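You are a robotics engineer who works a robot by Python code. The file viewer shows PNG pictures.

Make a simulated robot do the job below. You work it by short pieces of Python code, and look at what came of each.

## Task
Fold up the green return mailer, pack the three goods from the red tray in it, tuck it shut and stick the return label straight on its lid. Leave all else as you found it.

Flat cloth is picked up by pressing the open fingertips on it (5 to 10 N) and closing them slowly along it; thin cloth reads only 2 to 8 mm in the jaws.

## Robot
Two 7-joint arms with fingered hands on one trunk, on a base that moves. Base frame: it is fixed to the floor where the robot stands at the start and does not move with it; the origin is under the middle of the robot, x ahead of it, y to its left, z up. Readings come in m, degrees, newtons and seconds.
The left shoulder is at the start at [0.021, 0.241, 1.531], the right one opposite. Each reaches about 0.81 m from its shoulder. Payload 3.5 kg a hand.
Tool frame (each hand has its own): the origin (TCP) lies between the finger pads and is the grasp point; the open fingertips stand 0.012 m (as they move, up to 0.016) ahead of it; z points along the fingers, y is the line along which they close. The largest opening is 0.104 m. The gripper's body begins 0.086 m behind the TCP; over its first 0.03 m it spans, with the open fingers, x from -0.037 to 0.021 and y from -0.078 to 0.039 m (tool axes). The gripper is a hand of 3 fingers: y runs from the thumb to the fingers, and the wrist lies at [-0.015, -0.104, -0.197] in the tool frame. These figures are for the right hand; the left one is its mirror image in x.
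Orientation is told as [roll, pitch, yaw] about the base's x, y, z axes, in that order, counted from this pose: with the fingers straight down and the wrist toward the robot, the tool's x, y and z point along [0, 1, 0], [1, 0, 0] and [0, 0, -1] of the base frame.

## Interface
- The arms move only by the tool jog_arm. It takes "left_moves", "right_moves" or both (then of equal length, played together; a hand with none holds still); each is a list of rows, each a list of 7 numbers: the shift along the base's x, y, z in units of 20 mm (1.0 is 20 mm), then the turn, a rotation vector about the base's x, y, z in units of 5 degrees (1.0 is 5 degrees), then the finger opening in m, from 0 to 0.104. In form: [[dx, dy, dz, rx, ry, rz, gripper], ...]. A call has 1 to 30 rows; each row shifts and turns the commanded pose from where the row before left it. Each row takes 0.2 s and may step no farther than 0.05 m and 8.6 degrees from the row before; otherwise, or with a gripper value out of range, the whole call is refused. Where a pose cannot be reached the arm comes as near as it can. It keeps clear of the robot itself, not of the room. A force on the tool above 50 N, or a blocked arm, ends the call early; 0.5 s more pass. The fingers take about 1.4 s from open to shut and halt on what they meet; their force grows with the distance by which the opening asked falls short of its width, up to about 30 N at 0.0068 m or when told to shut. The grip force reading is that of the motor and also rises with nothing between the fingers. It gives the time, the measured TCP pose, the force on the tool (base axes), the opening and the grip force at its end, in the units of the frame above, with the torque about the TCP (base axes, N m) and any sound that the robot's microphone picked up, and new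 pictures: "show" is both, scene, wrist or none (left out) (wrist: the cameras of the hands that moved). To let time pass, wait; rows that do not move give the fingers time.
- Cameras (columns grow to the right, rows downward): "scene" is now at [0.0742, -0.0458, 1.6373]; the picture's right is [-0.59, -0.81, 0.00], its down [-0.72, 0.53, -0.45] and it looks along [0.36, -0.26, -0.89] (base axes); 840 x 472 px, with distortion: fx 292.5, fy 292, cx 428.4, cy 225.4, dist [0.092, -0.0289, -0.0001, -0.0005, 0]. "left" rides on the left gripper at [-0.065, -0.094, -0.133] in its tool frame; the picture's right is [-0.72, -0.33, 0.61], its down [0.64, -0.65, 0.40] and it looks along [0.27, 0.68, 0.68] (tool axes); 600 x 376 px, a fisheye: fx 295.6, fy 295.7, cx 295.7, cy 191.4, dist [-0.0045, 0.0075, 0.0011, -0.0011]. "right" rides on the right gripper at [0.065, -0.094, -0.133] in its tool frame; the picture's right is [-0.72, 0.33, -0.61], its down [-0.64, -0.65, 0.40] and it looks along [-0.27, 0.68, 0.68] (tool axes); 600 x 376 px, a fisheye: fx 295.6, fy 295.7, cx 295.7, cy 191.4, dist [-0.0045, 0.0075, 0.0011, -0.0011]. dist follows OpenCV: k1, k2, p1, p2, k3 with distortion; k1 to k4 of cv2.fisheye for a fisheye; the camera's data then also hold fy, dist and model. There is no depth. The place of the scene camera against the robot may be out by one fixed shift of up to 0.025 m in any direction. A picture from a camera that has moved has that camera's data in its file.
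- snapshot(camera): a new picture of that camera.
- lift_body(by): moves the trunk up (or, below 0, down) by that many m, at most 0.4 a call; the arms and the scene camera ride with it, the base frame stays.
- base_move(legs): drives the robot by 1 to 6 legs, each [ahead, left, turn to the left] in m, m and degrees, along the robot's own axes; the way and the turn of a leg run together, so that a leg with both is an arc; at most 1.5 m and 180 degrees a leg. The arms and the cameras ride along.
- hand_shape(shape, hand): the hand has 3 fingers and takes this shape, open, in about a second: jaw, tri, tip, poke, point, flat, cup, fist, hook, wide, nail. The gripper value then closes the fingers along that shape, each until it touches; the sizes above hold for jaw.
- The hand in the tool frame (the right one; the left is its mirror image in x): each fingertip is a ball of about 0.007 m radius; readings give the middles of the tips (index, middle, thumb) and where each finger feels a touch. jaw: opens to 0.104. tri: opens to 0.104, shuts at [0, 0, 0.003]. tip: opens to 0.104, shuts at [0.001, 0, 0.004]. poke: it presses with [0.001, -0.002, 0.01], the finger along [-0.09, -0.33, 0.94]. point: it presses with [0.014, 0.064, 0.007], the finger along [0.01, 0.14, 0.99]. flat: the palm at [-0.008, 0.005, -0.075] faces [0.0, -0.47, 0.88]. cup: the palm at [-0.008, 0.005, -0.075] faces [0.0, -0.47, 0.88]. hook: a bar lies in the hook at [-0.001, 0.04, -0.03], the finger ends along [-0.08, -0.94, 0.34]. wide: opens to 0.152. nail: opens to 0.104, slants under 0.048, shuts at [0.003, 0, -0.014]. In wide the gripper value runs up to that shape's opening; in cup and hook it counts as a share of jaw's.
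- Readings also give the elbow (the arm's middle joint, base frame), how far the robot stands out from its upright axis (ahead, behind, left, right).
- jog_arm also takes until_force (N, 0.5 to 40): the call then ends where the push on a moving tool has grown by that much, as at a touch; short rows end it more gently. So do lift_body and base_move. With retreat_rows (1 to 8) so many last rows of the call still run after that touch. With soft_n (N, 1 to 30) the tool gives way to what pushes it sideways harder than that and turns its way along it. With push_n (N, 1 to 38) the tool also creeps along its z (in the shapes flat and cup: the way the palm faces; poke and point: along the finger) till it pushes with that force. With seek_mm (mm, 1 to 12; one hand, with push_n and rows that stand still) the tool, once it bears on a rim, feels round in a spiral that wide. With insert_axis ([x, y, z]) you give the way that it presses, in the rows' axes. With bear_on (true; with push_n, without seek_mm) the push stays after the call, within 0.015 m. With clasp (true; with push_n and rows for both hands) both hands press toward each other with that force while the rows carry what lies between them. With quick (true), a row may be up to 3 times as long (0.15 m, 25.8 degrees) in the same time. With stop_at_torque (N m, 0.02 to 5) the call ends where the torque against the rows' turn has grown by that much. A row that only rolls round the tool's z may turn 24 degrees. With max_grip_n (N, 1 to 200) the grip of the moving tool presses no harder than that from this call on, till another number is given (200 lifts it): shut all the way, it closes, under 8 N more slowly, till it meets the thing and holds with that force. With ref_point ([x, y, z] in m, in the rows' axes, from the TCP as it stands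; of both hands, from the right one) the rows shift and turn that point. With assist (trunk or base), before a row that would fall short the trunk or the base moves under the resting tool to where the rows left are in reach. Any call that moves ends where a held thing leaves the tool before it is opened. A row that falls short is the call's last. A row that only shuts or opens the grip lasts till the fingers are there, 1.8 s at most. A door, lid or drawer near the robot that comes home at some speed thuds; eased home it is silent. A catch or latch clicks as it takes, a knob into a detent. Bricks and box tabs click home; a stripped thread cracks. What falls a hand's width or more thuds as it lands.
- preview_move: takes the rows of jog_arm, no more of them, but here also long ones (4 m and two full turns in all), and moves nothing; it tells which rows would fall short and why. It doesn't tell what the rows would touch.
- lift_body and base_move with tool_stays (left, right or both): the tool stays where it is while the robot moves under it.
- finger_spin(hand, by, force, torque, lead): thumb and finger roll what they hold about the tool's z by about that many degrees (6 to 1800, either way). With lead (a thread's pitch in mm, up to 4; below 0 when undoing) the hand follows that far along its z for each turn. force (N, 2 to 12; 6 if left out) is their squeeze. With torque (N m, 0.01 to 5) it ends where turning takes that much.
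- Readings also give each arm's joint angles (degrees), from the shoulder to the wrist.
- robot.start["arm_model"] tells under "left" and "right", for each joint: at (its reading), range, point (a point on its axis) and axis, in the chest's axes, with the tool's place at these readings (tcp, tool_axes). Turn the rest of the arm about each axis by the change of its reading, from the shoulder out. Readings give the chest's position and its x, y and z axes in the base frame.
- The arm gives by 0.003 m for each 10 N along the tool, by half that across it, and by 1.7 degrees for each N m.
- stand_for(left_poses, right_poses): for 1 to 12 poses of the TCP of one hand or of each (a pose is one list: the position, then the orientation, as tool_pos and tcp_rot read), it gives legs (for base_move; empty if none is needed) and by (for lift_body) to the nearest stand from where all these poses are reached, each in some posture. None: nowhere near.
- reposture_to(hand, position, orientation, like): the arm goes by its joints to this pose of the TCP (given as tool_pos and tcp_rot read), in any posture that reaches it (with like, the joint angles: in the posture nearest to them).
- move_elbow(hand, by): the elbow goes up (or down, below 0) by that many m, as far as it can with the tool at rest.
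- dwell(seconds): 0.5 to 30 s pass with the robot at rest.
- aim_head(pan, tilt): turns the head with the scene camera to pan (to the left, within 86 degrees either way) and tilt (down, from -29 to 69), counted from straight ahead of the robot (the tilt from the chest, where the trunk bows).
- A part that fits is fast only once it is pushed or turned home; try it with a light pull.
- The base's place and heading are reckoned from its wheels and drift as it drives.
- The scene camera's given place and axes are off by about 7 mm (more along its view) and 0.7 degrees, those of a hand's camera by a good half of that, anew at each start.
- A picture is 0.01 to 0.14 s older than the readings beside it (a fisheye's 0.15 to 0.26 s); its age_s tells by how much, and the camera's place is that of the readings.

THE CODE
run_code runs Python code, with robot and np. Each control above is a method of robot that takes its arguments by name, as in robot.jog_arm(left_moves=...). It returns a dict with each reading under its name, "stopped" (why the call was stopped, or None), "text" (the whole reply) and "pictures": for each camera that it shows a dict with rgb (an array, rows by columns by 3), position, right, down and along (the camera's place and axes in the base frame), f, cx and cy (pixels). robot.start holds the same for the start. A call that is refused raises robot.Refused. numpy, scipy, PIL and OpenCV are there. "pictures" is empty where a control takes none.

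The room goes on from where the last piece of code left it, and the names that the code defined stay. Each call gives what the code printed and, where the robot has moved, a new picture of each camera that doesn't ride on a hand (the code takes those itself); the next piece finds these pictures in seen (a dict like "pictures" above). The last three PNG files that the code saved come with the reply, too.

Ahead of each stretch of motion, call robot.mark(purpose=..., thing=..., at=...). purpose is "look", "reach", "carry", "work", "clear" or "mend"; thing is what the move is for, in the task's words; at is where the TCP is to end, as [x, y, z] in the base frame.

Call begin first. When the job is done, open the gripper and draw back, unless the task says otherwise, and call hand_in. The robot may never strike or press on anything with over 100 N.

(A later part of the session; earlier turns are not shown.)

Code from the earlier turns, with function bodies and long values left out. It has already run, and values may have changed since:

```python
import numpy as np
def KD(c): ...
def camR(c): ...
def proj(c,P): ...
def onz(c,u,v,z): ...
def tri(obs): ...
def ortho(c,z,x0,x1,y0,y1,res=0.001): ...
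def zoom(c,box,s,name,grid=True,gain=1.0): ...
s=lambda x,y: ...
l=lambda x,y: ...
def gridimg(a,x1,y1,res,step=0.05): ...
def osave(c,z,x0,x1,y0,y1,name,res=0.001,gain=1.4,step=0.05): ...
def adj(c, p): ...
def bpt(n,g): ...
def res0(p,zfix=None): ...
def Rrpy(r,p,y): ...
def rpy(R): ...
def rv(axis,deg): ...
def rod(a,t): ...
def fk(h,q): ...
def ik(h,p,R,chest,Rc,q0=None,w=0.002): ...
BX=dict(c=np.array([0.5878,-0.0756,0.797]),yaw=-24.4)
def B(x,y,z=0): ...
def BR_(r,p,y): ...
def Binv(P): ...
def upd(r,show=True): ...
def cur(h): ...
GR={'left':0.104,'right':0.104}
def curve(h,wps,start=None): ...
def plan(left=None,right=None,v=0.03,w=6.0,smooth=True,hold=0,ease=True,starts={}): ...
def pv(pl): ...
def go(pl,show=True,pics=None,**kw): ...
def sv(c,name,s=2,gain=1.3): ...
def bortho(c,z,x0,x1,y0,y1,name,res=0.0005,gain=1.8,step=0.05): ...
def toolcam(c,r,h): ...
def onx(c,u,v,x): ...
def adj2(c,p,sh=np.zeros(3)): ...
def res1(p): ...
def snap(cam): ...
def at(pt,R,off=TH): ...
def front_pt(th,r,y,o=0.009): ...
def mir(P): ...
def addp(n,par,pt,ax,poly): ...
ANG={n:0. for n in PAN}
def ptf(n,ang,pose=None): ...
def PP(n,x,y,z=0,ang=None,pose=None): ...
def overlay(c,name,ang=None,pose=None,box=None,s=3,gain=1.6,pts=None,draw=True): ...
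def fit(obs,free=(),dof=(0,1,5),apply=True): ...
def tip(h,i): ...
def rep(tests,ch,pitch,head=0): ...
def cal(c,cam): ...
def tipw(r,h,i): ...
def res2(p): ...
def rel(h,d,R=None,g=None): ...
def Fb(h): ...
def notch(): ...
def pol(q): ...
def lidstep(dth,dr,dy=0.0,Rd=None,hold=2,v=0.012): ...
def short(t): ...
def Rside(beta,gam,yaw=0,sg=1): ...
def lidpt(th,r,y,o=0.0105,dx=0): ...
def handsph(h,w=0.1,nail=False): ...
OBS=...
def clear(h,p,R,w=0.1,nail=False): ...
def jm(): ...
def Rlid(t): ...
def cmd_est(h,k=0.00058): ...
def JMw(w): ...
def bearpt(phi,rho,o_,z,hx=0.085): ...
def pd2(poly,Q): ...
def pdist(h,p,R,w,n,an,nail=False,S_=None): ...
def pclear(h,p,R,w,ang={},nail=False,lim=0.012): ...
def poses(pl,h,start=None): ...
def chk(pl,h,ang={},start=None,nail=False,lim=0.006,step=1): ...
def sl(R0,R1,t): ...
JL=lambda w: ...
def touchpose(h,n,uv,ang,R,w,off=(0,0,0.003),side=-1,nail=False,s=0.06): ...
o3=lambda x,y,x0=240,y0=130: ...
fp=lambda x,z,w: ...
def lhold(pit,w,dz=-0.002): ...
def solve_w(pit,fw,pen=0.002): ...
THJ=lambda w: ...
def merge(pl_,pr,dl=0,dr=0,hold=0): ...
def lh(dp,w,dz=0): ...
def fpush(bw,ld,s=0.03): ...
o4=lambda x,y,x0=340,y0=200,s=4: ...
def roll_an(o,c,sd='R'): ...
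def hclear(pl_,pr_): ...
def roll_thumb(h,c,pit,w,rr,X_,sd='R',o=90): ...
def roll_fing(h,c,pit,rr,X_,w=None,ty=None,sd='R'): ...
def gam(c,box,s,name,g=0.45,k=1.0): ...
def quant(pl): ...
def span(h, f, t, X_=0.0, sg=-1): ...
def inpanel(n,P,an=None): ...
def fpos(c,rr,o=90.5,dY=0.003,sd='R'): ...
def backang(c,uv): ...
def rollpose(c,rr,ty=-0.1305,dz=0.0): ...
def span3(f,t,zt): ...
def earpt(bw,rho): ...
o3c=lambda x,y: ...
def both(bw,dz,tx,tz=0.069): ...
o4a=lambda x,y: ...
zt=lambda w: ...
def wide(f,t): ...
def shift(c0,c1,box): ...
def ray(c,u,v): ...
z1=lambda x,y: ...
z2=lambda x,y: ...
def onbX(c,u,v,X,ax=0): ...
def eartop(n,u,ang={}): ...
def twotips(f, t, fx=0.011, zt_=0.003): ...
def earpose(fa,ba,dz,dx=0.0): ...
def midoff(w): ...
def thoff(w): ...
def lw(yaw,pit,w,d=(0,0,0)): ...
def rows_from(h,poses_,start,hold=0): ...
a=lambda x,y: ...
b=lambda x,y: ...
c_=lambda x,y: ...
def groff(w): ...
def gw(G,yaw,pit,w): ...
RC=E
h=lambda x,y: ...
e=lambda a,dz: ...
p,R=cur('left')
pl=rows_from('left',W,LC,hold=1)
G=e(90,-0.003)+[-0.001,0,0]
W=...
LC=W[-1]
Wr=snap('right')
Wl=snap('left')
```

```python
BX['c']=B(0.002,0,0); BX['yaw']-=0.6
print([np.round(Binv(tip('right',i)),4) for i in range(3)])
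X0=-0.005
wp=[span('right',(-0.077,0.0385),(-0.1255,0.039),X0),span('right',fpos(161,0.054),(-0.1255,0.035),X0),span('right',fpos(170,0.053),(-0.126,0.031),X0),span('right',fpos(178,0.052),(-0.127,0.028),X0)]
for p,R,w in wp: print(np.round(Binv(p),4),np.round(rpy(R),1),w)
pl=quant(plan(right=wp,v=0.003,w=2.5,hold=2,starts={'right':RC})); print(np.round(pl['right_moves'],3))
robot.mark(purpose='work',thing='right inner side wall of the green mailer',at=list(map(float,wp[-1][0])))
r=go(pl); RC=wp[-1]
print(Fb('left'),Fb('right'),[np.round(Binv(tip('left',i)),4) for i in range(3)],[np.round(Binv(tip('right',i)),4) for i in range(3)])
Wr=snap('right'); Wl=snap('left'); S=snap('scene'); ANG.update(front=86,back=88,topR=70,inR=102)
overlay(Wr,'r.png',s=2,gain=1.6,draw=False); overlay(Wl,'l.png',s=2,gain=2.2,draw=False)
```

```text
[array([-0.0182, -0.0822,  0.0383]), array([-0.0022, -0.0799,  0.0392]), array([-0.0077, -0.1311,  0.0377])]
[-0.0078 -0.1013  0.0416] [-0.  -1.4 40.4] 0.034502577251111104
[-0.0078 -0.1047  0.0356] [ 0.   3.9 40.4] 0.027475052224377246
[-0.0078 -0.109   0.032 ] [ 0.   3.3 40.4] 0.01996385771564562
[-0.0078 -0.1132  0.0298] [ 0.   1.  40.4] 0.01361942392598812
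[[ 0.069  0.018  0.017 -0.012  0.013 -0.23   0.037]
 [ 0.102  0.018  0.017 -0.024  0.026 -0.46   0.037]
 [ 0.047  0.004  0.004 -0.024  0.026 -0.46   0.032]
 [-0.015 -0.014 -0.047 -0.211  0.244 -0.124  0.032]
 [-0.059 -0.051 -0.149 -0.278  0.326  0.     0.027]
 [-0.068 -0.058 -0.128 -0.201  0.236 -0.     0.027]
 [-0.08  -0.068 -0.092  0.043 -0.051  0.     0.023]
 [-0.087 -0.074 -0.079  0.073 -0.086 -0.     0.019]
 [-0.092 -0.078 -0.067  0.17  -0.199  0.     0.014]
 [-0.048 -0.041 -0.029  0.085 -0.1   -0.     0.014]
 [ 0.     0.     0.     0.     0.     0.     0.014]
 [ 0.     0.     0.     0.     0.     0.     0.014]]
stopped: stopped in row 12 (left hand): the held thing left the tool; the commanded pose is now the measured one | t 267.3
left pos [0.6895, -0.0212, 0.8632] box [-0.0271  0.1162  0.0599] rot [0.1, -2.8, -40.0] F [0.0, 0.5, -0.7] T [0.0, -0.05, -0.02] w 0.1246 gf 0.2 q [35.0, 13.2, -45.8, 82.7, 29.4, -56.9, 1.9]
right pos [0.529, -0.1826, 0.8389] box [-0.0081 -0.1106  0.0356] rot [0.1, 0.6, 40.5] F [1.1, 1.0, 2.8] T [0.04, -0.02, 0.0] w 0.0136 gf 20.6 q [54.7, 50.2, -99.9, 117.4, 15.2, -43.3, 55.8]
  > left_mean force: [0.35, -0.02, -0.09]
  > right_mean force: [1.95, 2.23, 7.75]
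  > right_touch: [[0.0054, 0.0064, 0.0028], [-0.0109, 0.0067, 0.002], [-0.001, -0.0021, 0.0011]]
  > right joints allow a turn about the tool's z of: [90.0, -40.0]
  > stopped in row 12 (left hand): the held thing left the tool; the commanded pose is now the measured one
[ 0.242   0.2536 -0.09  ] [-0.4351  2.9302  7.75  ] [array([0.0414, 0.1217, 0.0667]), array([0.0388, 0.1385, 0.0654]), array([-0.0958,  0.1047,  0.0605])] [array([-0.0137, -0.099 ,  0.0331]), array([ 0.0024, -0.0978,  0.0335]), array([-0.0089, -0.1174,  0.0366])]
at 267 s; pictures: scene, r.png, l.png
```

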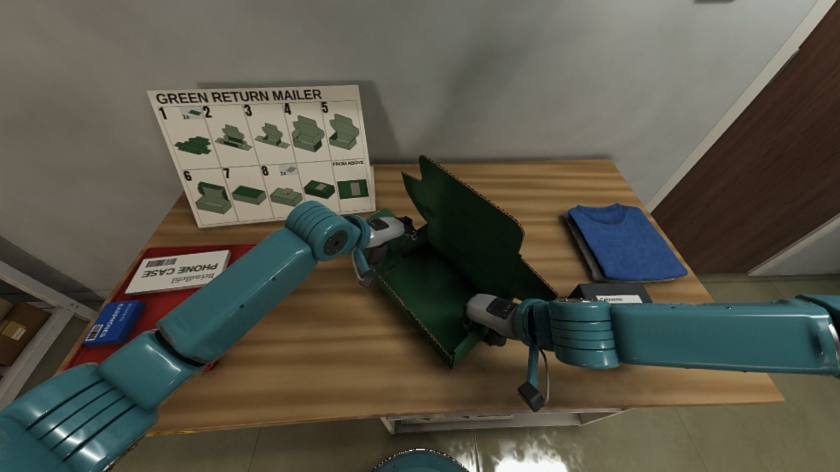

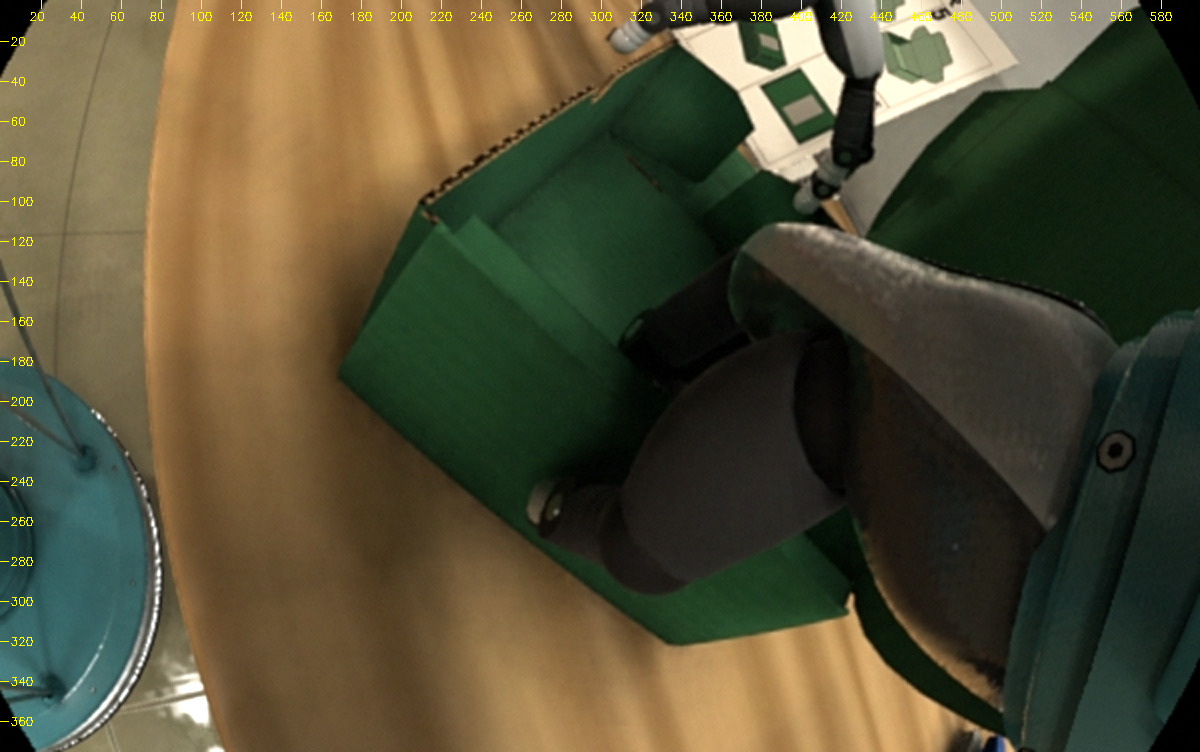

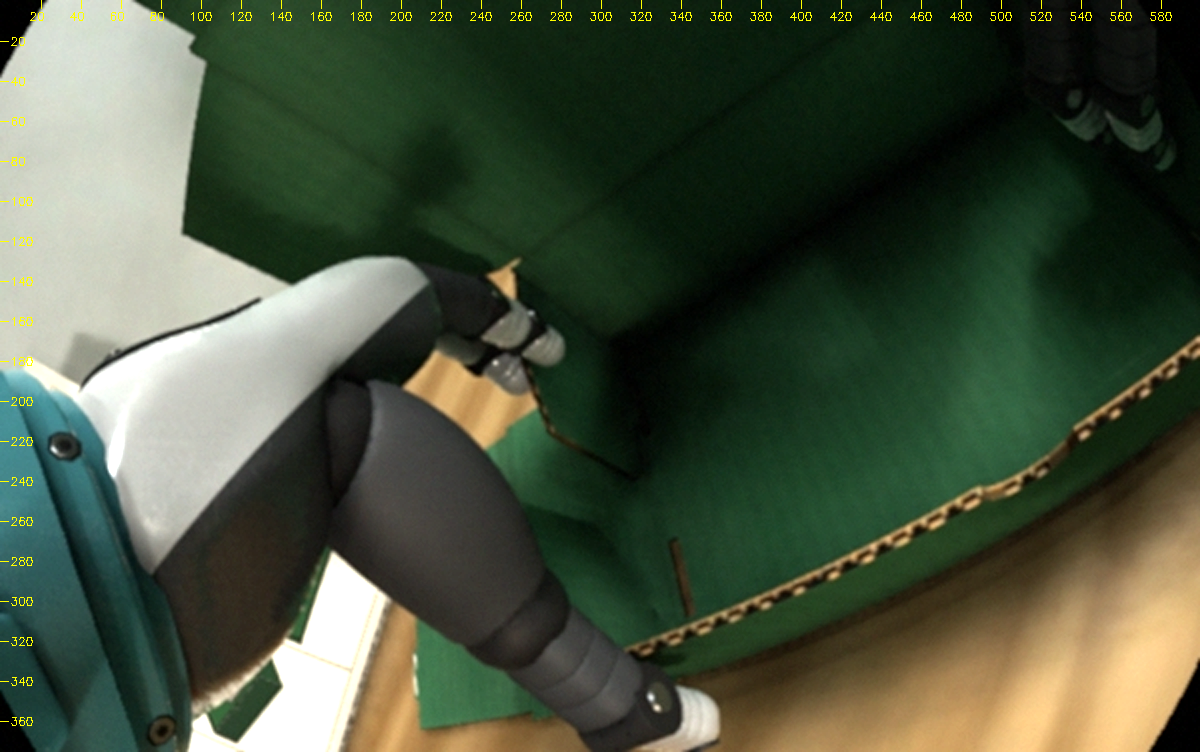

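```python
print(r['text']); print(list(robot.start.keys()))
gam(Wl,(440,0,600,140),7,'l1.png',0.45,2.0)
gam(Wr,(160,80,290,200),9,'r1.png',0.6,1.3)
overlay(S,'s.png',box=(280,150,600,420),s=4,gain=2.2,draw=False)
```

```text
clock: 267.3
left_tool_pos: [0.6895, -0.0212, 0.8632]
left_tcp_rot: [0.1, -2.8, -40.0]
left_contact_force: [0.0, 0.5, -0.7]
left_mean force: [0.35, -0.02, -0.09]
left_torque: [0.0, -0.05, -0.02]
left_gripper_width: 0.1246
left_gripper_force: 0.2
left_shape: wide
left_fingertips: [[-0.006, 0.0687, -0.0035], [0.011, 0.0688, -0.0021], [0.0001, -0.0696, -0.004]]
left_joint angles: [35.0, 13.2, -45.8, 82.7, 29.4, -56.9, 1.9]
left_elbow: [0.3965, 0.2389, 1.0483]
right_tool_pos: [0.529, -0.1826, 0.8389]
right_tcp_rot: [0.1, 0.6, 40.5]
right_contact_force: [1.1, 1.0, 2.8]
right_mean force: [1.95, 2.23, 7.75]
right_torque: [0.04, -0.02, 0.0]
right_gripper_width: 0.0136
right_gripper_force: 20.6
right_shape: jaw
right_fingertips: [[0.0056, 0.0116, 0.0024], [-0.0105, 0.0128, 0.0019], [0.0008, -0.0068, -0.0009]]
right_touch: [[0.0054, 0.0064, 0.0028], [-0.0109, 0.0067, 0.002], [-0.001, -0.0021, 0.0011]]
right_joint angles: [54.7, 50.2, -99.9, 117.4, 15.2, -43.3, 55.8]
right_elbow: [0.3894, -0.5051, 1.154]
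right joints allow a turn about the tool's z of: [90.0, -40.0]
trunk travel left (down, up): [-0.39, 0.365]
robot x, y, heading: [0.175, -0.0536, 0.2]
stands out: [0.586, 0.24, 0.364, 0.519]
chest position: [0.2041, -0.0516, 1.2947]
chest axes: [[0.9977, 0.0022, -0.0671], [-0.0022, 1.0, -0.0001], [0.0671, 0.0002, 0.9977]]
head pan, tilt: [-4.0, 49.9]
stopped in row 12 (left hand): the held thing left the tool; the commanded pose is now the measured one
['stopped', 'text', 'clock', 'left_tool_pos', 'left_tcp_rot', 'left_contact_force', 'left_torque', 'left_gripper_width', 'left_gripper_force', 'left_shape', 'left_fingertips', 'left_joint angles', 'left_elbow', 'right_tool_pos', 'right_tcp_rot', 'right_contact_force', 'right_torque', 'right_gripper_width', 'right_gripper_force', 'right_shape', 'right_fingertips', 'right_joint angles', 'right_elbow', 'trunk travel left (down, up)', 'robot x, y, heading', 'stands out', 'chest position', 'chest axes', 'head pan, tilt', 'pictures', 'arm_model']
at 267 s; pictures: l1.png, r1.png, s.png
```

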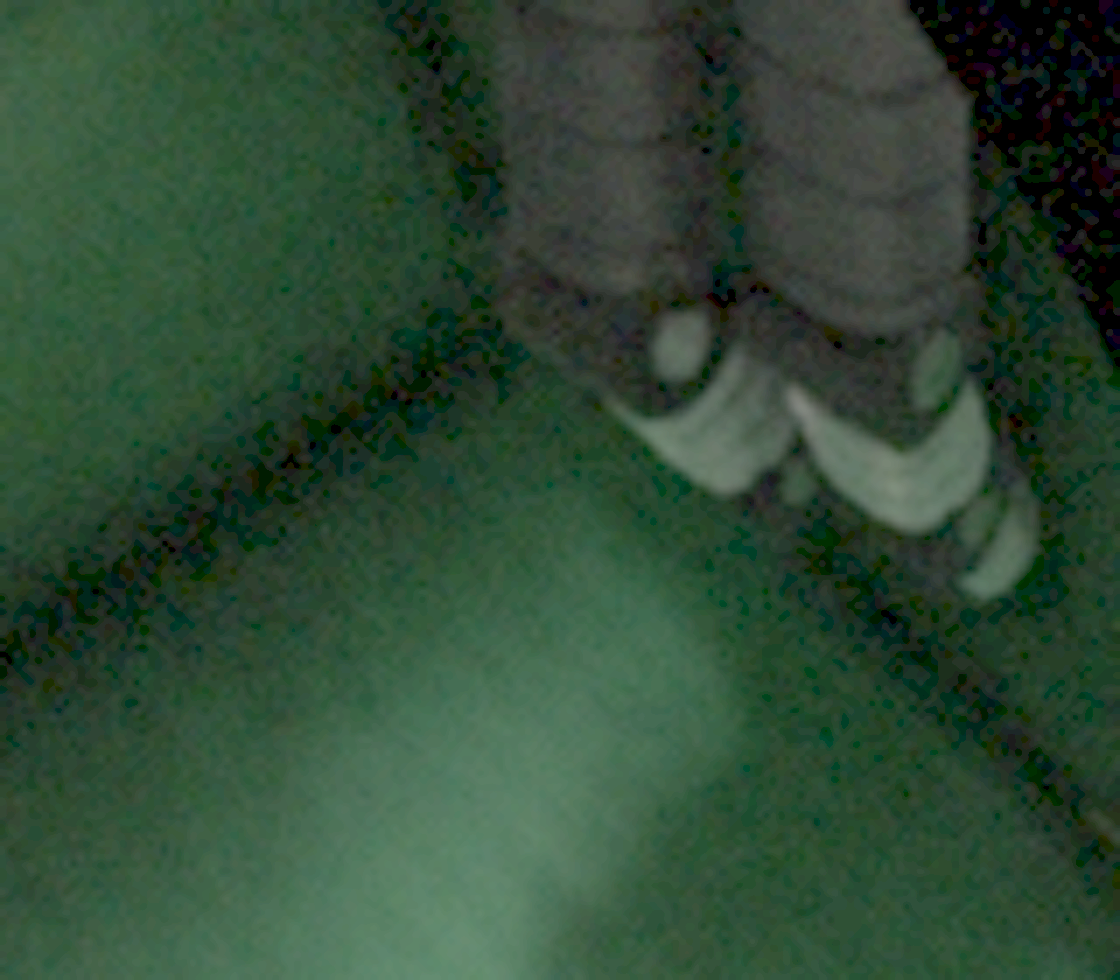

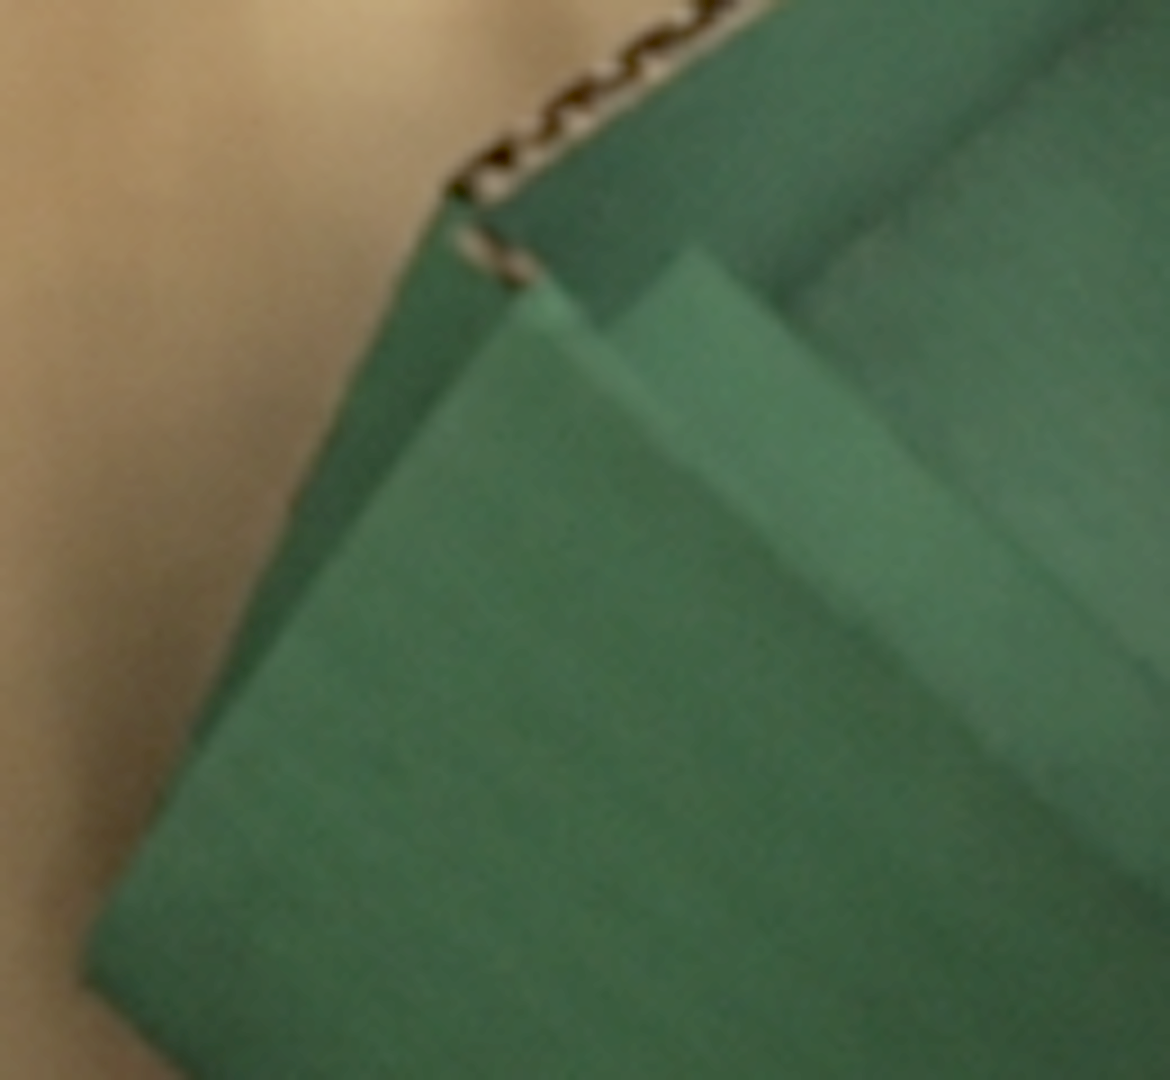

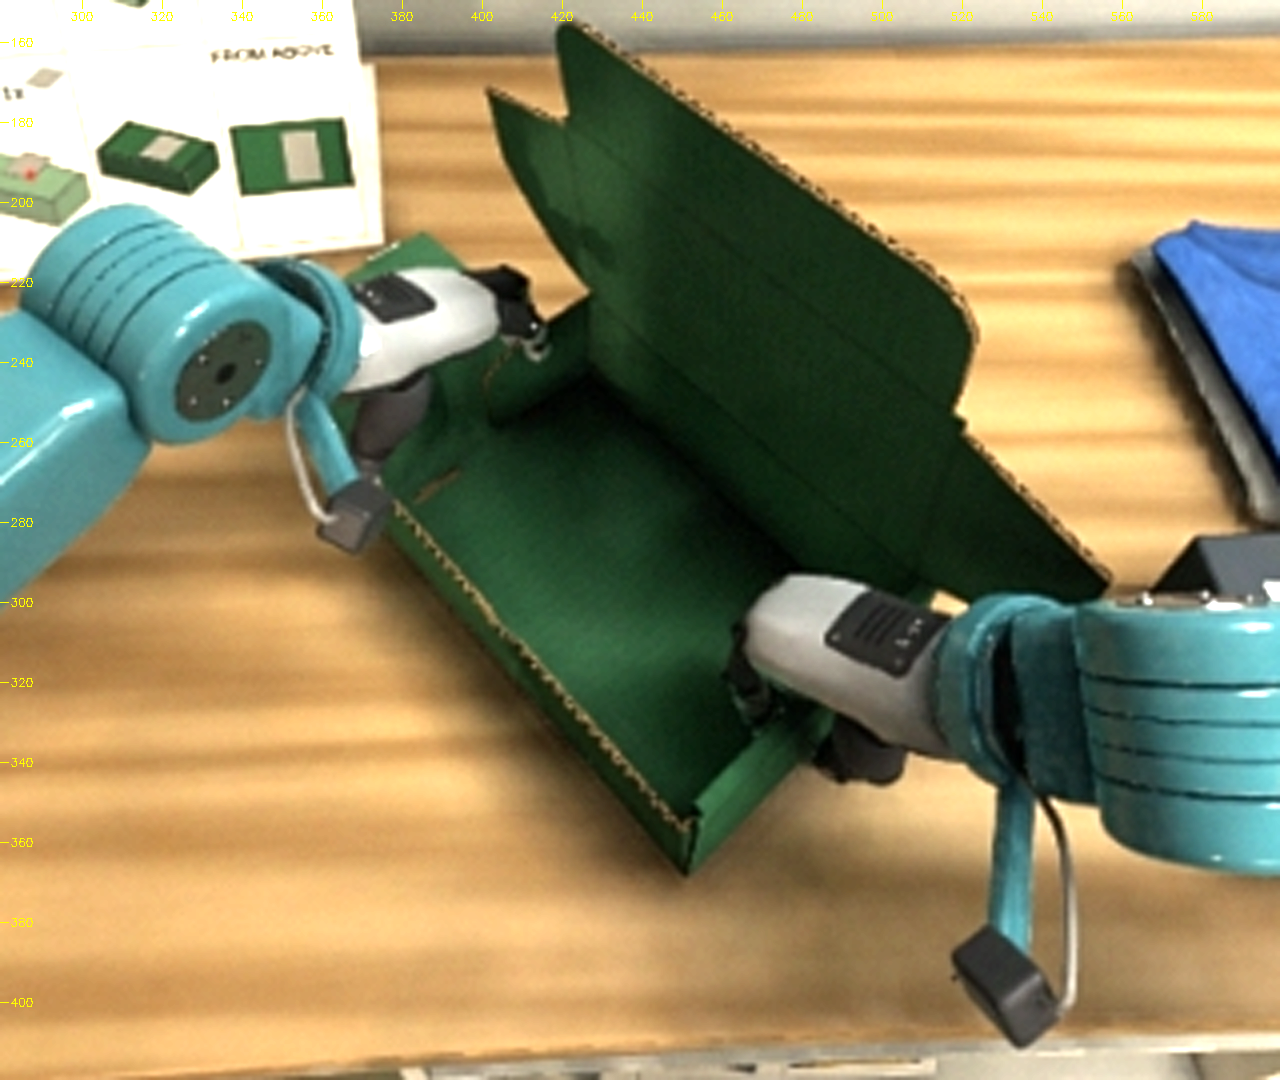

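```python
p,R=cur('right'); print(GR)
Xb=B(1,0,0)-B(0,0,0); Yb=B(0,1,0)-B(0,0,0)
Rr=rv(Xb,-5)
W=[(p+[0,0,-0.003]-0.001*Yb,R,0.004),(p+[0,0,-0.008]-0.001*Yb,rv(Xb,-2)@R,0.0),(p+[0,0,-0.013]-0.001*Yb,rv(Xb,-4)@R,0.0),(p+[0,0,-0.017]-0.001*Yb,rv(Xb,-5)@R,0.0)]
print(rpy(W[-1][1]))
robot.mark(purpose='work',thing='tabs of the right inner wall',at=list(map(float,p)))
r=go(rows_from('right',W,(p,R),hold=3)); RC=W[-1]
print(Fb('right'),r['right_fingertips'])
Wr=snap('right'); Wl=snap('left'); S=snap('scene')
gam(Wr,(160,80,290,200),9,'r1.png',0.6,1.3)
```

```text
{'left': 0.1235, 'right': 0.01361942392598812}
[ 0.1099  5.6    40.5005]
stopped: None | t 268.9
left pos [0.6884, -0.0198, 0.8633] box [-0.0288  0.1163  0.06  ] rot [0.1, -2.8, -40.0] F [0.4, -0.3, -0.6] T [0.01, -0.01, 0.0] w 0.1247 gf 0.2 q [35.0, 13.2, -45.8, 82.6, 29.4, -56.8, 1.9]
right pos [0.5314, -0.1803, 0.8346] box [-0.0083 -0.1073  0.0313] rot [-0.1, 4.8, 40.6] F [-0.2, -2.0, 30.7] T [0.03, -0.01, 0.02] w 0.0116 gf 24.7 q [57.5, 47.2, -101.2, 115.1, 22.1, -46.0, 52.8]
  > left_mean force: [0.27, 0.46, 0.05]
  > right_mean force: [-0.41, -2.14, 30.67]
  > right_touch: [[0.0054, 0.0042, 0.0025], [-0.0111, 0.003, 0.0007], [0.0005, -0.0054, 0.0007]]
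  > right joints allow a turn about the tool's z of: [90.0, -30.0]
[ 1.3644 -1.6989 30.67  ] [[0.005, 0.008, 0.0024], [-0.0113, 0.0079, 0.0015], [0.0, -0.0099, 0.0002]]
at 269 s; pictures: scene, r1.png
```

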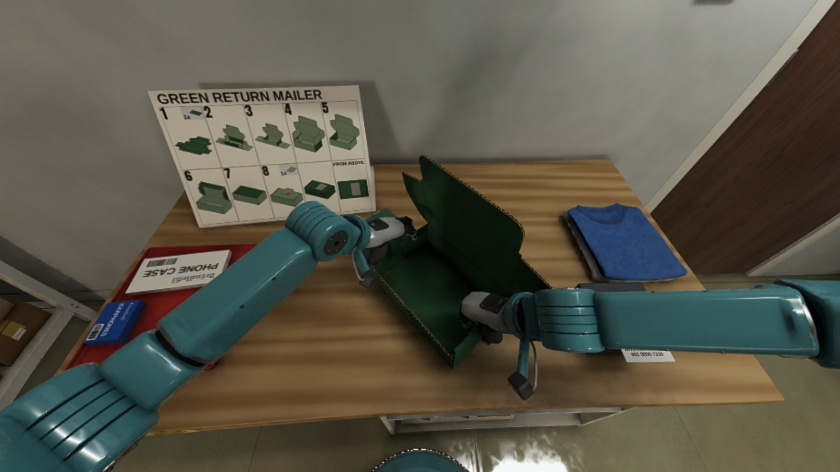

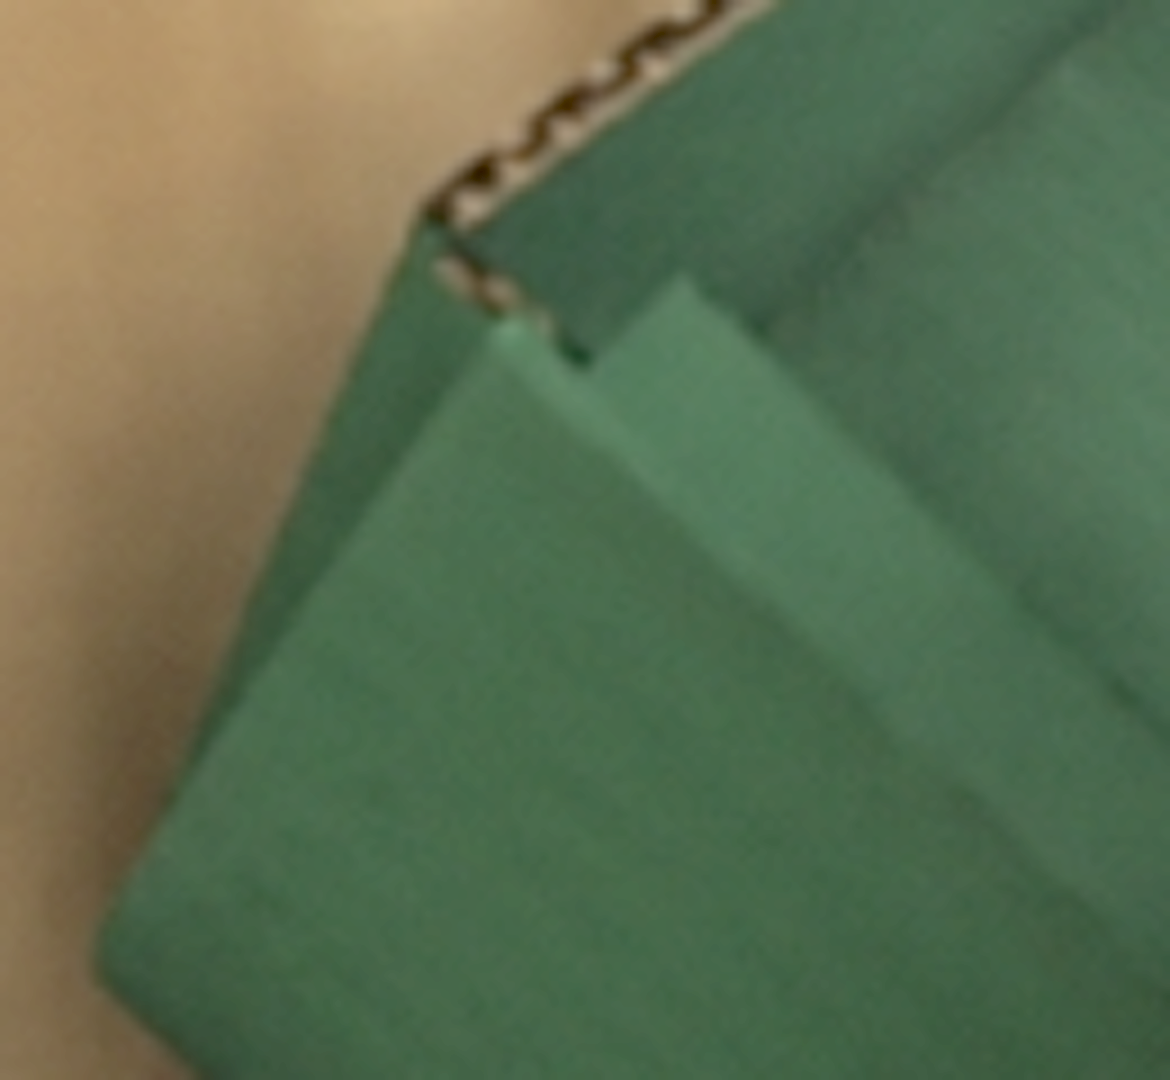

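```python
overlay(Wr,'r.png',box=(150,0,470,345),s=3,gain=2.0,draw=False)
overlay(Wl,'l.png',s=2,gain=2.6,draw=False)
overlay(S,'s.png',box=(280,150,600,420),s=4,gain=2.2,draw=False)
```

```text
at 269 s; pictures: r.png, l.png, s.png
```

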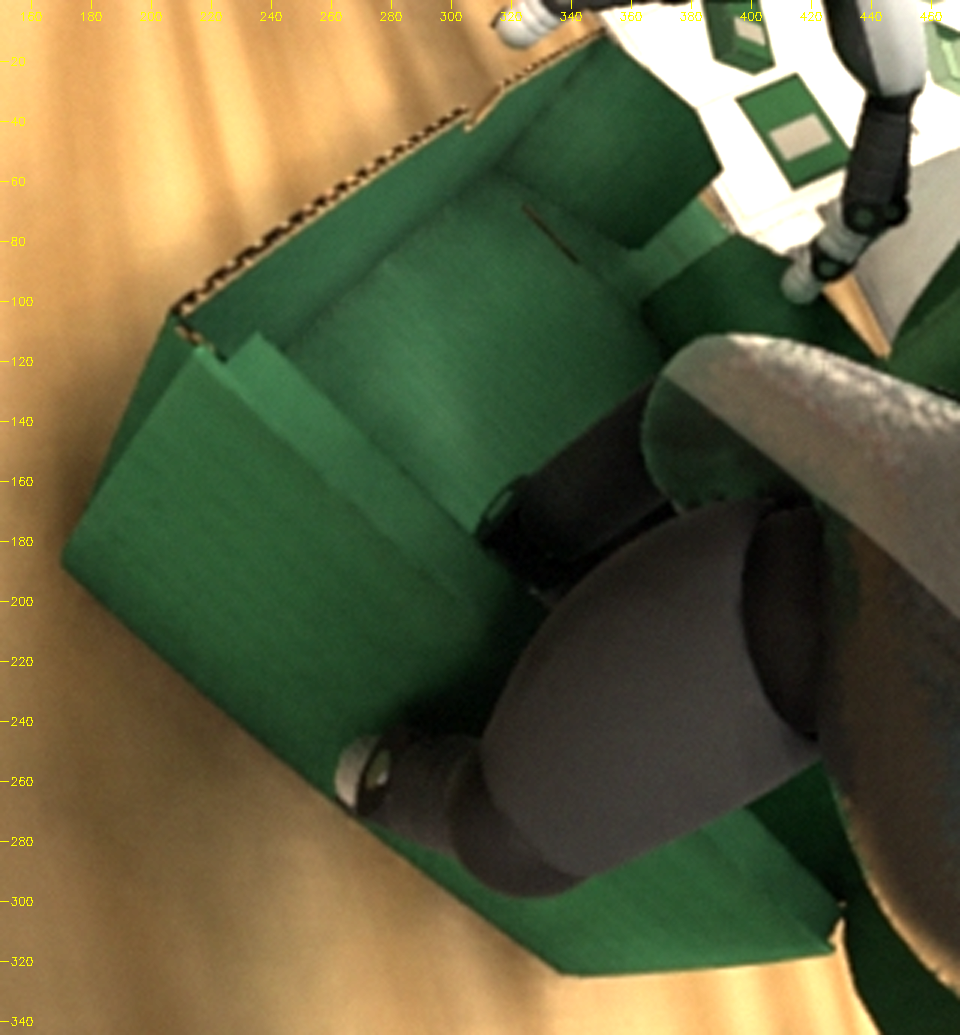

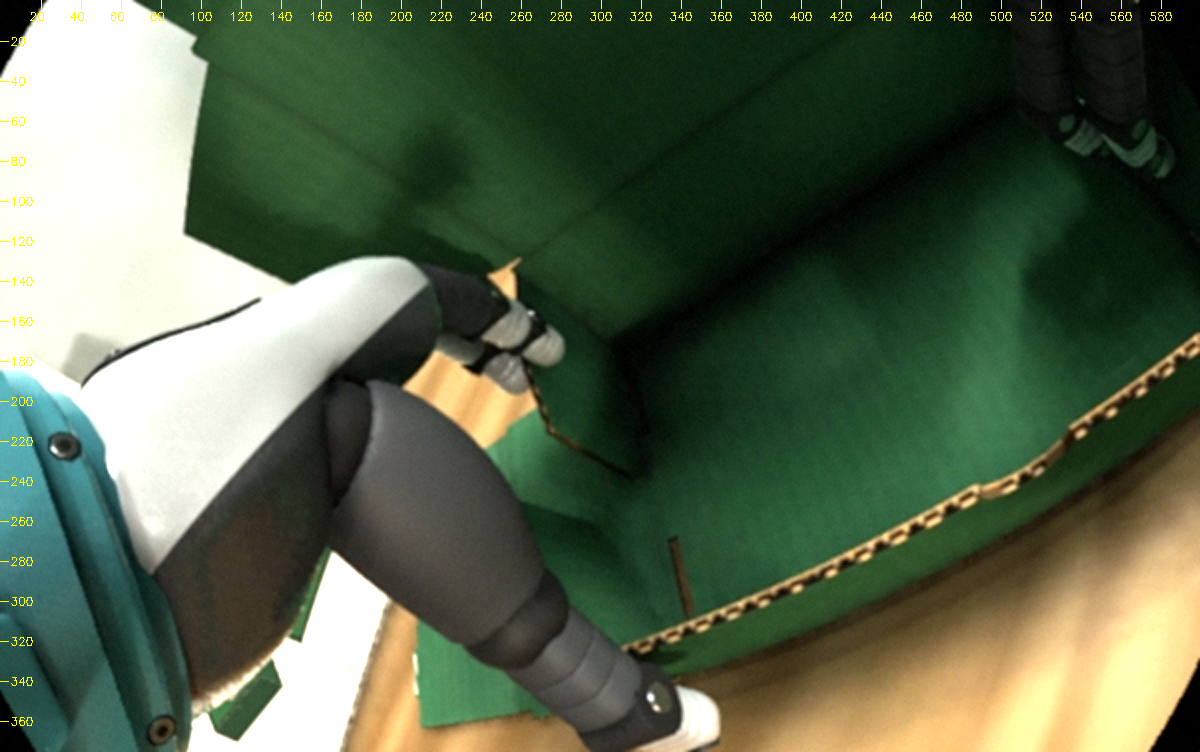

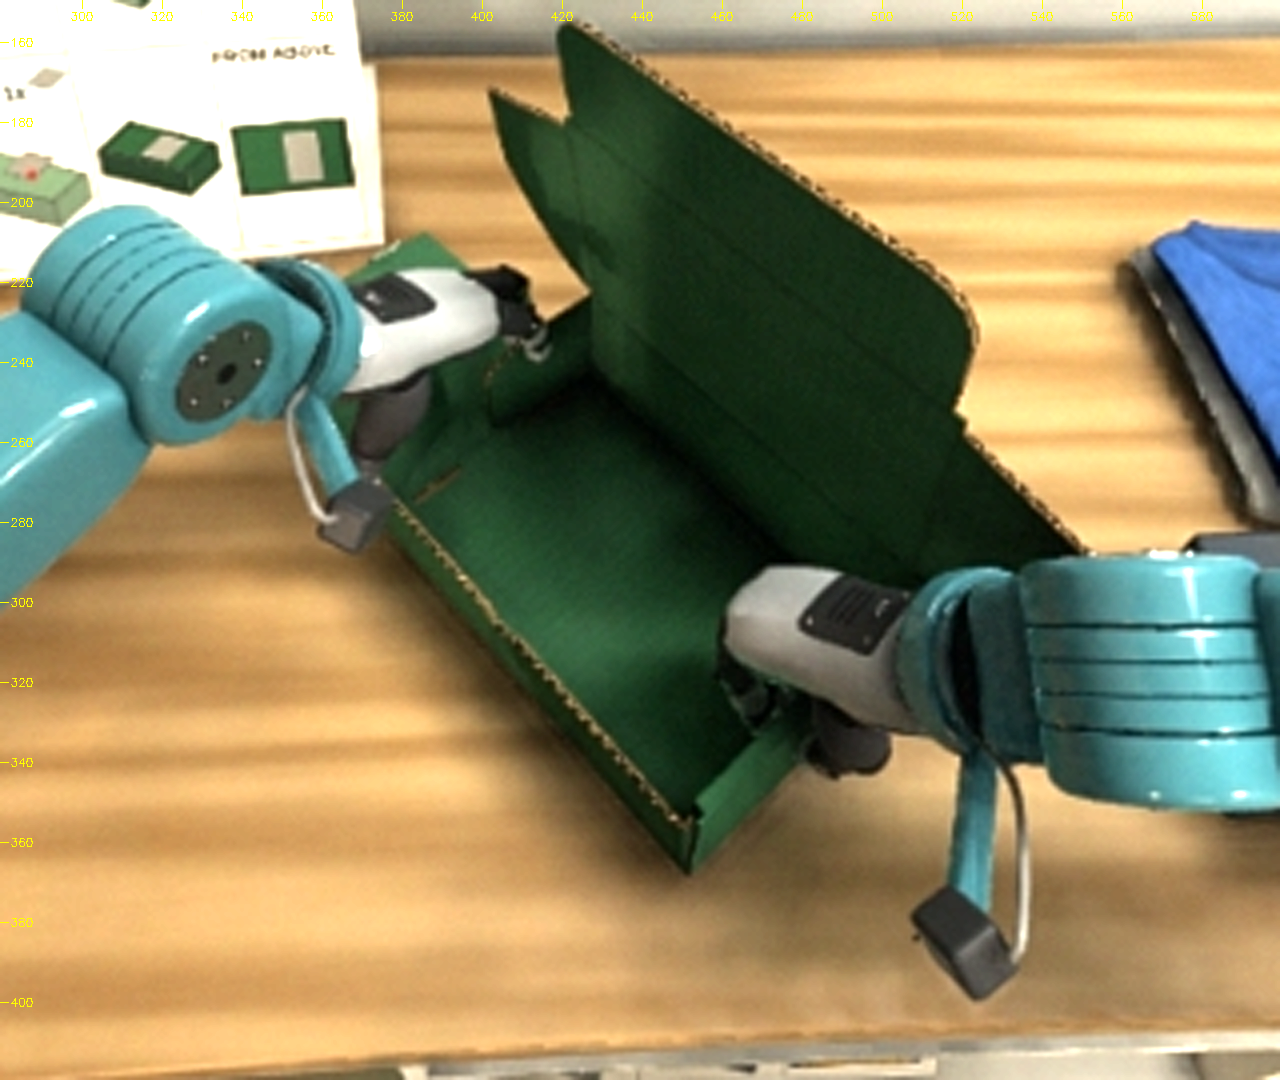

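```python
b=lambda x,y:(x/3+150-.5,y/3-.5); z1=lambda x,y:(x/9+160-.5,y/9+80-.5)
BX['c']=B(0.002,0.011,0); BX['yaw']-=3; ANG.update(front=85,back=89,outR=92,beL=88)
fit([(Wl,'sfL',*h(682,576)),(Wl,'eb0L',*h(632,476)),(Wl,'ebL',*h(552,434)),(Wl,'ftL',*h(185,233)),(Wl,'ifL',*h(421,727)),(Wr,'sfL',*b(551,233)),(Wr,('outR',-0.079,-0.1215),*b(66,562)),(Wr,('outR',0.079,-0.1215),*b(566,970)),(Wr,'ofR',*z1(525,322)),(Wr,'obR',*b(834,945)),(Wr,'fwR',*z1(452,235)),(Wr,'fwL',*b(607,33)),(Wr,'efL',*b(721,168)),(Wr,'ef0L',*b(642,248)),(S,'ibL',*c_(427,233)),(S,'sfL',*c_(437,485)),(S,'ftL',*c_(490,90)),(S,'FR',*c_(690,872)),(S,'ofR',*c_(697,818))],free=['beL','feL','front','back','lid','outR'])
print([np.round(Binv(tip('left',i)),4) for i in range(3)],[np.round(Binv(tip('right',i)),4) for i in range(3)])
for nm,uv in [('strip root',z1(590,372)),('strip tip',z1(685,275))]:
    print(nm,[np.round(onbX(Wr,*uv,z,2),4) for z in (0.076,0.078,0.08,0.082)])
print(Binv(Wr['position']))
overlay(Wr,'r.png',ang={'topR':78,'inR':102},box=(150,0,470,345),s=3,gain=2.0)
```

```text
pose [ 0.0033 -0.0022  0.      0.      0.      0.6206] {'beL': np.float64(84.9), 'feL': np.float64(68.6), 'front': np.float64(85.3), 'back': np.float64(91.2), 'lid': np.float64(8.0), 'outR': np.float64(90.1)}
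res [[1.5, -0.8], [3.0, 2.3], [-0.9, -0.3], [-0.4, -0.4], [1.4, 0.8], [0.2, 0.5], [-0.7, -1.5], [2.7, 0.8], [0.7, -0.6], [2.7, 1.3], [0.9, -1.3], [0.7, -2.2], [0.7, -0.4], [-2.6, 0.3], [0.1, 0.1], [1.0, 0.1], [-0.2, 0.3], [-0.4, 0.3], [1.0, 0.4]]
{'c': array([ 0.6284, -0.1155,  0.8033]), 'yaw': np.float64(-51.99269970762561)}
[array([0.0298, 0.1145, 0.0668]), array([0.0264, 0.1312, 0.0655]), array([-0.1067,  0.0918,  0.0606])] [array([-0.014 , -0.1088,  0.0282]), array([ 0.0023, -0.1081,  0.0292]), array([-0.0082, -0.1262,  0.0319])]
strip root [array([-0.0755, -0.12  ,  0.076 ]), array([-0.0752, -0.1217,  0.078 ]), array([-0.075 , -0.1235,  0.08  ]), array([-0.0747, -0.1253,  0.082 ])]
strip tip [array([-0.0759, -0.1113,  0.076 ]), array([-0.0756, -0.1132,  0.078 ]), array([-0.0754, -0.1152,  0.08  ]), array([-0.0752, -0.1172,  0.082 ])]
[-0.0645 -0.2018  0.1681]
at 269 s; pictures: r.png
```

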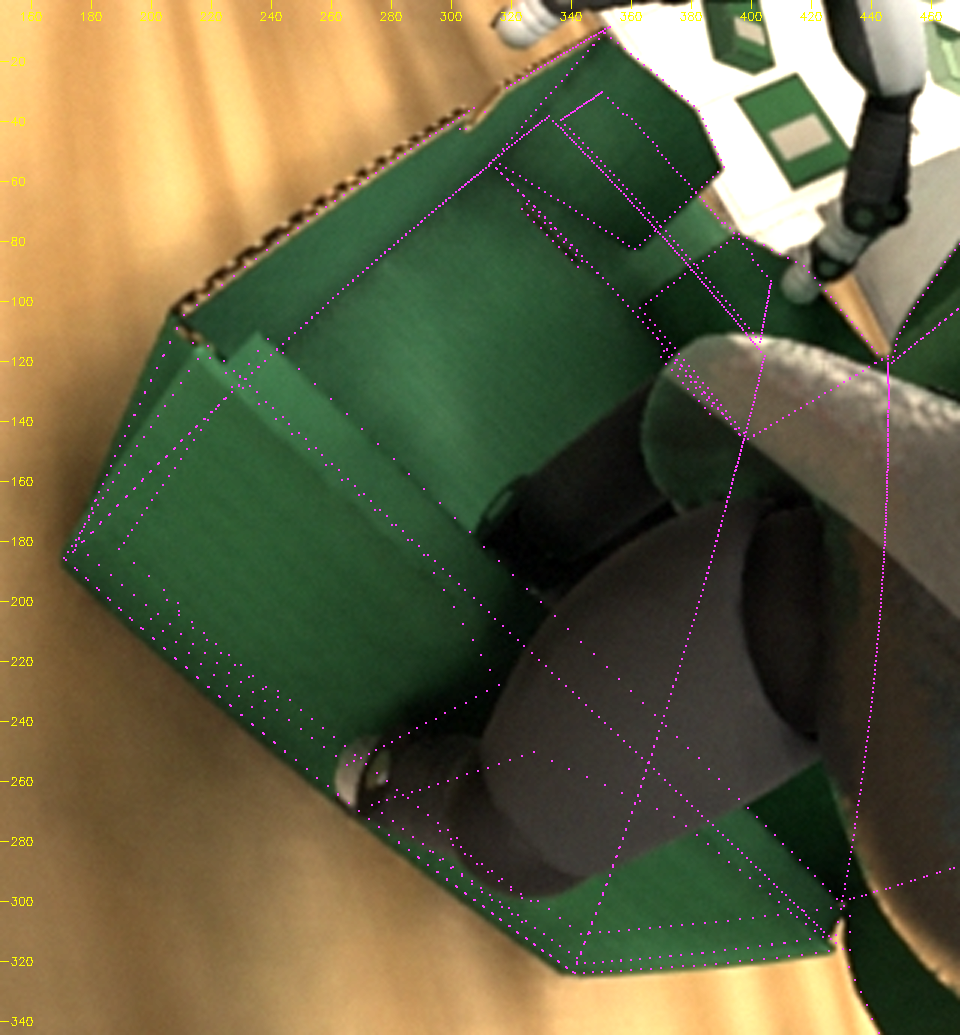

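```python
print(OBS)
ANG.update(topR=76,inR=102)
pr=(*cur('right'),0.008)
def corner(f,t,fx=0.0025):
    return twotips(f,t,fx)
for f,t in [((-0.060,-0.117,0.093),(-0.089,-0.095,0.062)),((-0.062,-0.117,0.093),(-0.089,-0.105,0.062)),((-0.062,-0.117,0.093),(-0.089,-0.085,0.064)),((-0.066,-0.117,0.093),(-0.089,-0.095,0.062)),((-0.05,-0.117,0.093),(-0.089,-0.10,0.06))]:
    for fx in (0.0025,0.011,-0.006):
        q=corner(f,t,fx); print(f,t,fx,np.round(Binv(q[0]),3),np.round(rpy(q[1])-[0,0,BX['yaw']],1),round(q[2],3),hclear(q,pr),pclear('left',*q,{'front':90},lim=0.003))
```

```text
{'stand': ([0.495, -0.505, 0.79], [0.607, -0.38, 0.872]), 'label': ([0.46, -0.485, 0.866], [0.5, -0.398, 0.873]), 'shirts': ([0.63, -0.69, 0.79], [0.87, -0.44, 0.85]), 'tray': ([0.51, 0.295, 0.79], [0.8, 0.56, 0.835]), 'board': ([0.83, 0.03, 0.79], [1.05, 0.5, 1.15]), 'table': ([0.412, -0.7, 0.76], [1.08, 0.57, 0.801])}
(-0.06, -0.117, 0.093) (-0.089, -0.095, 0.062) 0.0025 [-0.076 -0.106  0.079] [  0.  -41.8 -40.2] 0.034 0.024 {'front': (-0.0, 40)}
(-0.06, -0.117, 0.093) (-0.089, -0.095, 0.062) 0.011 [-0.079 -0.107  0.079] [  0.  -41.8 -50.5] 0.033 0.027 {'front': (-0.0, 40)}
(-0.06, -0.117, 0.093) (-0.089, -0.095, 0.062) -0.006 [-0.075 -0.103  0.079] [ -0.  -41.8 -30. ] 0.033 0.022 {'front': (-0.0, 40)}
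(-0.062, -0.117, 0.093) (-0.089, -0.105, 0.062) 0.0025 [-0.078 -0.111  0.079] [ -0.  -47.7 -27.3] 0.029 0.029 {'front': (-0.0, 40)}
(-0.062, -0.117, 0.093) (-0.089, -0.105, 0.062) 0.011 [-0.079 -0.113  0.079] [  0.  -47.7 -38.8] 0.027 0.032 {'front': (-0.0, 40)}
(-0.062, -0.117, 0.093) (-0.089, -0.105, 0.062) -0.006 [-0.077 -0.109  0.079] [  0.  -47.7 -15.9] 0.028 0.028 {'front': (-0.0, 40)}
(-0.062, -0.117, 0.093) (-0.089, -0.085, 0.064) 0.0025 [-0.077 -0.1    0.081] [  0.  -36.1 -52.7] 0.037 0.022 {'front': (-0.0, 40)}
(-0.062, -0.117, 0.093) (-0.089, -0.085, 0.064) 0.011 [-0.08  -0.102  0.08 ] [  0.  -36.1 -62.3] 0.036 0.026 {'front': (-0.0, 40)}
(-0.062, -0.117, 0.093) (-0.089, -0.085, 0.064) -0.006 [-0.075 -0.098  0.081] [  0.  -36.1 -43.1] 0.037 0.018 {'front': (-0.0, 40)}
(-0.066, -0.117, 0.093) (-0.089, -0.095, 0.062) 0.0025 [-0.079 -0.105  0.079] [  0.  -45.6 -47. ] 0.03 0.029 {'front': (-0.0, 40)}
(-0.066, -0.117, 0.093) (-0.089, -0.095, 0.062) 0.011 [-0.082 -0.107  0.079] [  0.  -45.6 -58.1] 0.029 0.032 {'front': (-0.0, 40)}
(-0.066, -0.117, 0.093) (-0.089, -0.095, 0.062) -0.006 [-0.078 -0.103  0.079] [ -0.  -45.6 -36. ] 0.03 0.027 {'front': (-0.0, 40)}
(-0.05, -0.117, 0.093) (-0.089, -0.1, 0.06) 0.0025 [-0.071 -0.109  0.078] [  0.  -39.  -26.2] 0.04 0.017 {'front': (-0.0, 40)}
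(-0.05, -0.117, 0.093) (-0.089, -0.1, 0.06) 0.011 [-0.073 -0.111  0.078] [  0.  -39.  -35.3] 0.039 0.019 {'front': (-0.0, 40)}
(-0.05, -0.117, 0.093) (-0.089, -0.1, 0.06) -0.006 [-0.07  -0.106  0.078] [ -0.  -39.  -17.2] 0.04 0.015 {'front': (-0.0, 40)}
at 269 s; pictures: none, as the robot has not moved
```

```python
Hv=twotips((-0.070,-0.117,0.096),(-0.100,-0.095,0.065),-0.006); print(Binv(Hv[0]),rpy(Hv[1]),Hv[2])
p,R=cur('left')
W=[(p+[0,0,0.022],R,0.122),(B(-0.055,0.06,0.098),sl(R,Hv[1],0.25),0.095),(B(-0.085,-0.04,0.098),sl(R,Hv[1],0.7),0.055),(Hv[0]+B(-0.006,0.012,0.008)-B(0,0,0),sl(R,Hv[1],0.97),0.036),Hv]
pl=quant(plan(left=W,v=[0.012,0.025,0.035,0.025,0.008],w=7,hold=1)); pv(pl); print(np.round([x[6] for x in pl['left_moves']],3))
chk(pl,'left',lim=0.005); print(min(hclear(q,pr) for q in poses(pl,'left')))
```

```text
[-0.0853 -0.1032  0.0823] [  0.     -41.1406 -81.1292] 0.03405205510693586
14 rows: every row is in reach
left fingertips at the last pose, as now bent (base frame): [[0.498, -0.162, 0.933], [0.515, -0.161, 0.933], [0.488, -0.058, 0.844]]
[0.124 0.124 0.114 0.102 0.09  0.079 0.068 0.058 0.049 0.04  0.034 0.034
 0.034 0.034]
   0 [-0.038  0.106  0.067] 0.123 {'beL': (-0.0018, 60)}
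   1 [-0.038  0.106  0.078] 0.123 {'beL': (0.0039, 60)}
0.028
at 269 s; pictures: scene
```

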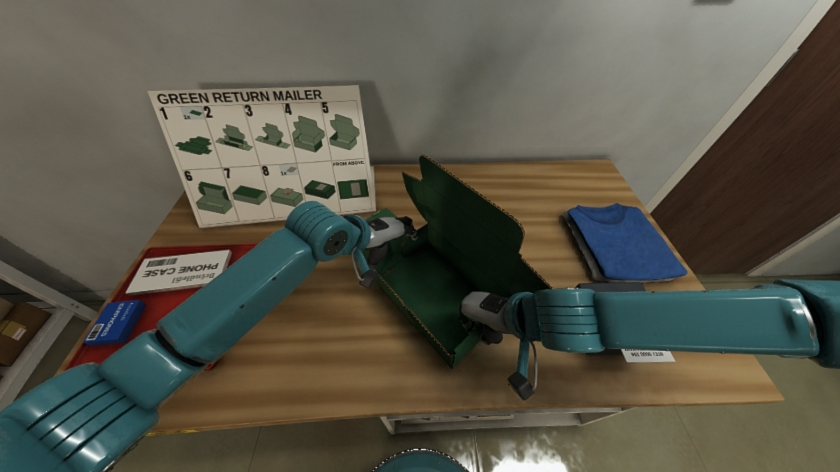

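```python
robot.mark(purpose='reach',thing='top of the right side wall of the green mailer',at=list(map(float,Hv[0])))
r=go(pl,max_grip_n=200); LC=Hv
print(Fb('left'),Fb('right'),[np.round(Binv(tip('left',i)),4) for i in range(3)],[np.round(Binv(tip('right',i)),4) for i in range(3)])
Wr=snap('right'); Wl=snap('left'); S=snap('scene')
pts=[tip('left',0),tip('left',2),B(-0.06,-0.117,0.08)]
overlay(Wr,'r.png',box=(100,0,400,260),s=4,gain=1.8,pts=pts); overlay(Wl,'l.png',s=2,gain=2.0,pts=pts)
```

```text
stopped: None | t 272.8
left pos [0.4953, -0.1101, 0.8861] box [-0.0862 -0.1016  0.0828] rot [0.2, -40.9, -81.3] F [0.3, 1.0, 0.3] T [0.0, -0.01, -0.01] w 0.033 gf 0.0 q [17.5, 27.1, -56.1, 97.3, 104.2, -28.4, -82.6]
right pos [0.5314, -0.1803, 0.8345] box [-0.0087 -0.1163  0.0312] rot [-0.1, 4.8, 40.6] F [-0.8, -1.0, 29.1] T [0.03, -0.04, 0.01] w 0.0116 gf 25.2 q [57.5, 47.2, -101.2, 115.1, 22.1, -46.0, 52.8]
  > right_touch: [[0.0055, 0.0041, 0.0019], [-0.0112, 0.0028, 0.0008], [-0.0008, -0.0052, 0.0002]]
  > left joints allow a turn about the tool's z of: [270.0, -10.0]
[-0.6032  0.8521  0.3   ] [ 0.2953 -1.2461 29.1   ] [array([-0.0712, -0.1171,  0.0954]), array([-0.0628, -0.1022,  0.096 ]), array([-0.1002, -0.0939,  0.0646])] [array([-0.014 , -0.1088,  0.0281]), array([ 0.0023, -0.1081,  0.0291]), array([-0.0082, -0.1262,  0.0318])]
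at 273 s; pictures: scene, r.png, l.png
```

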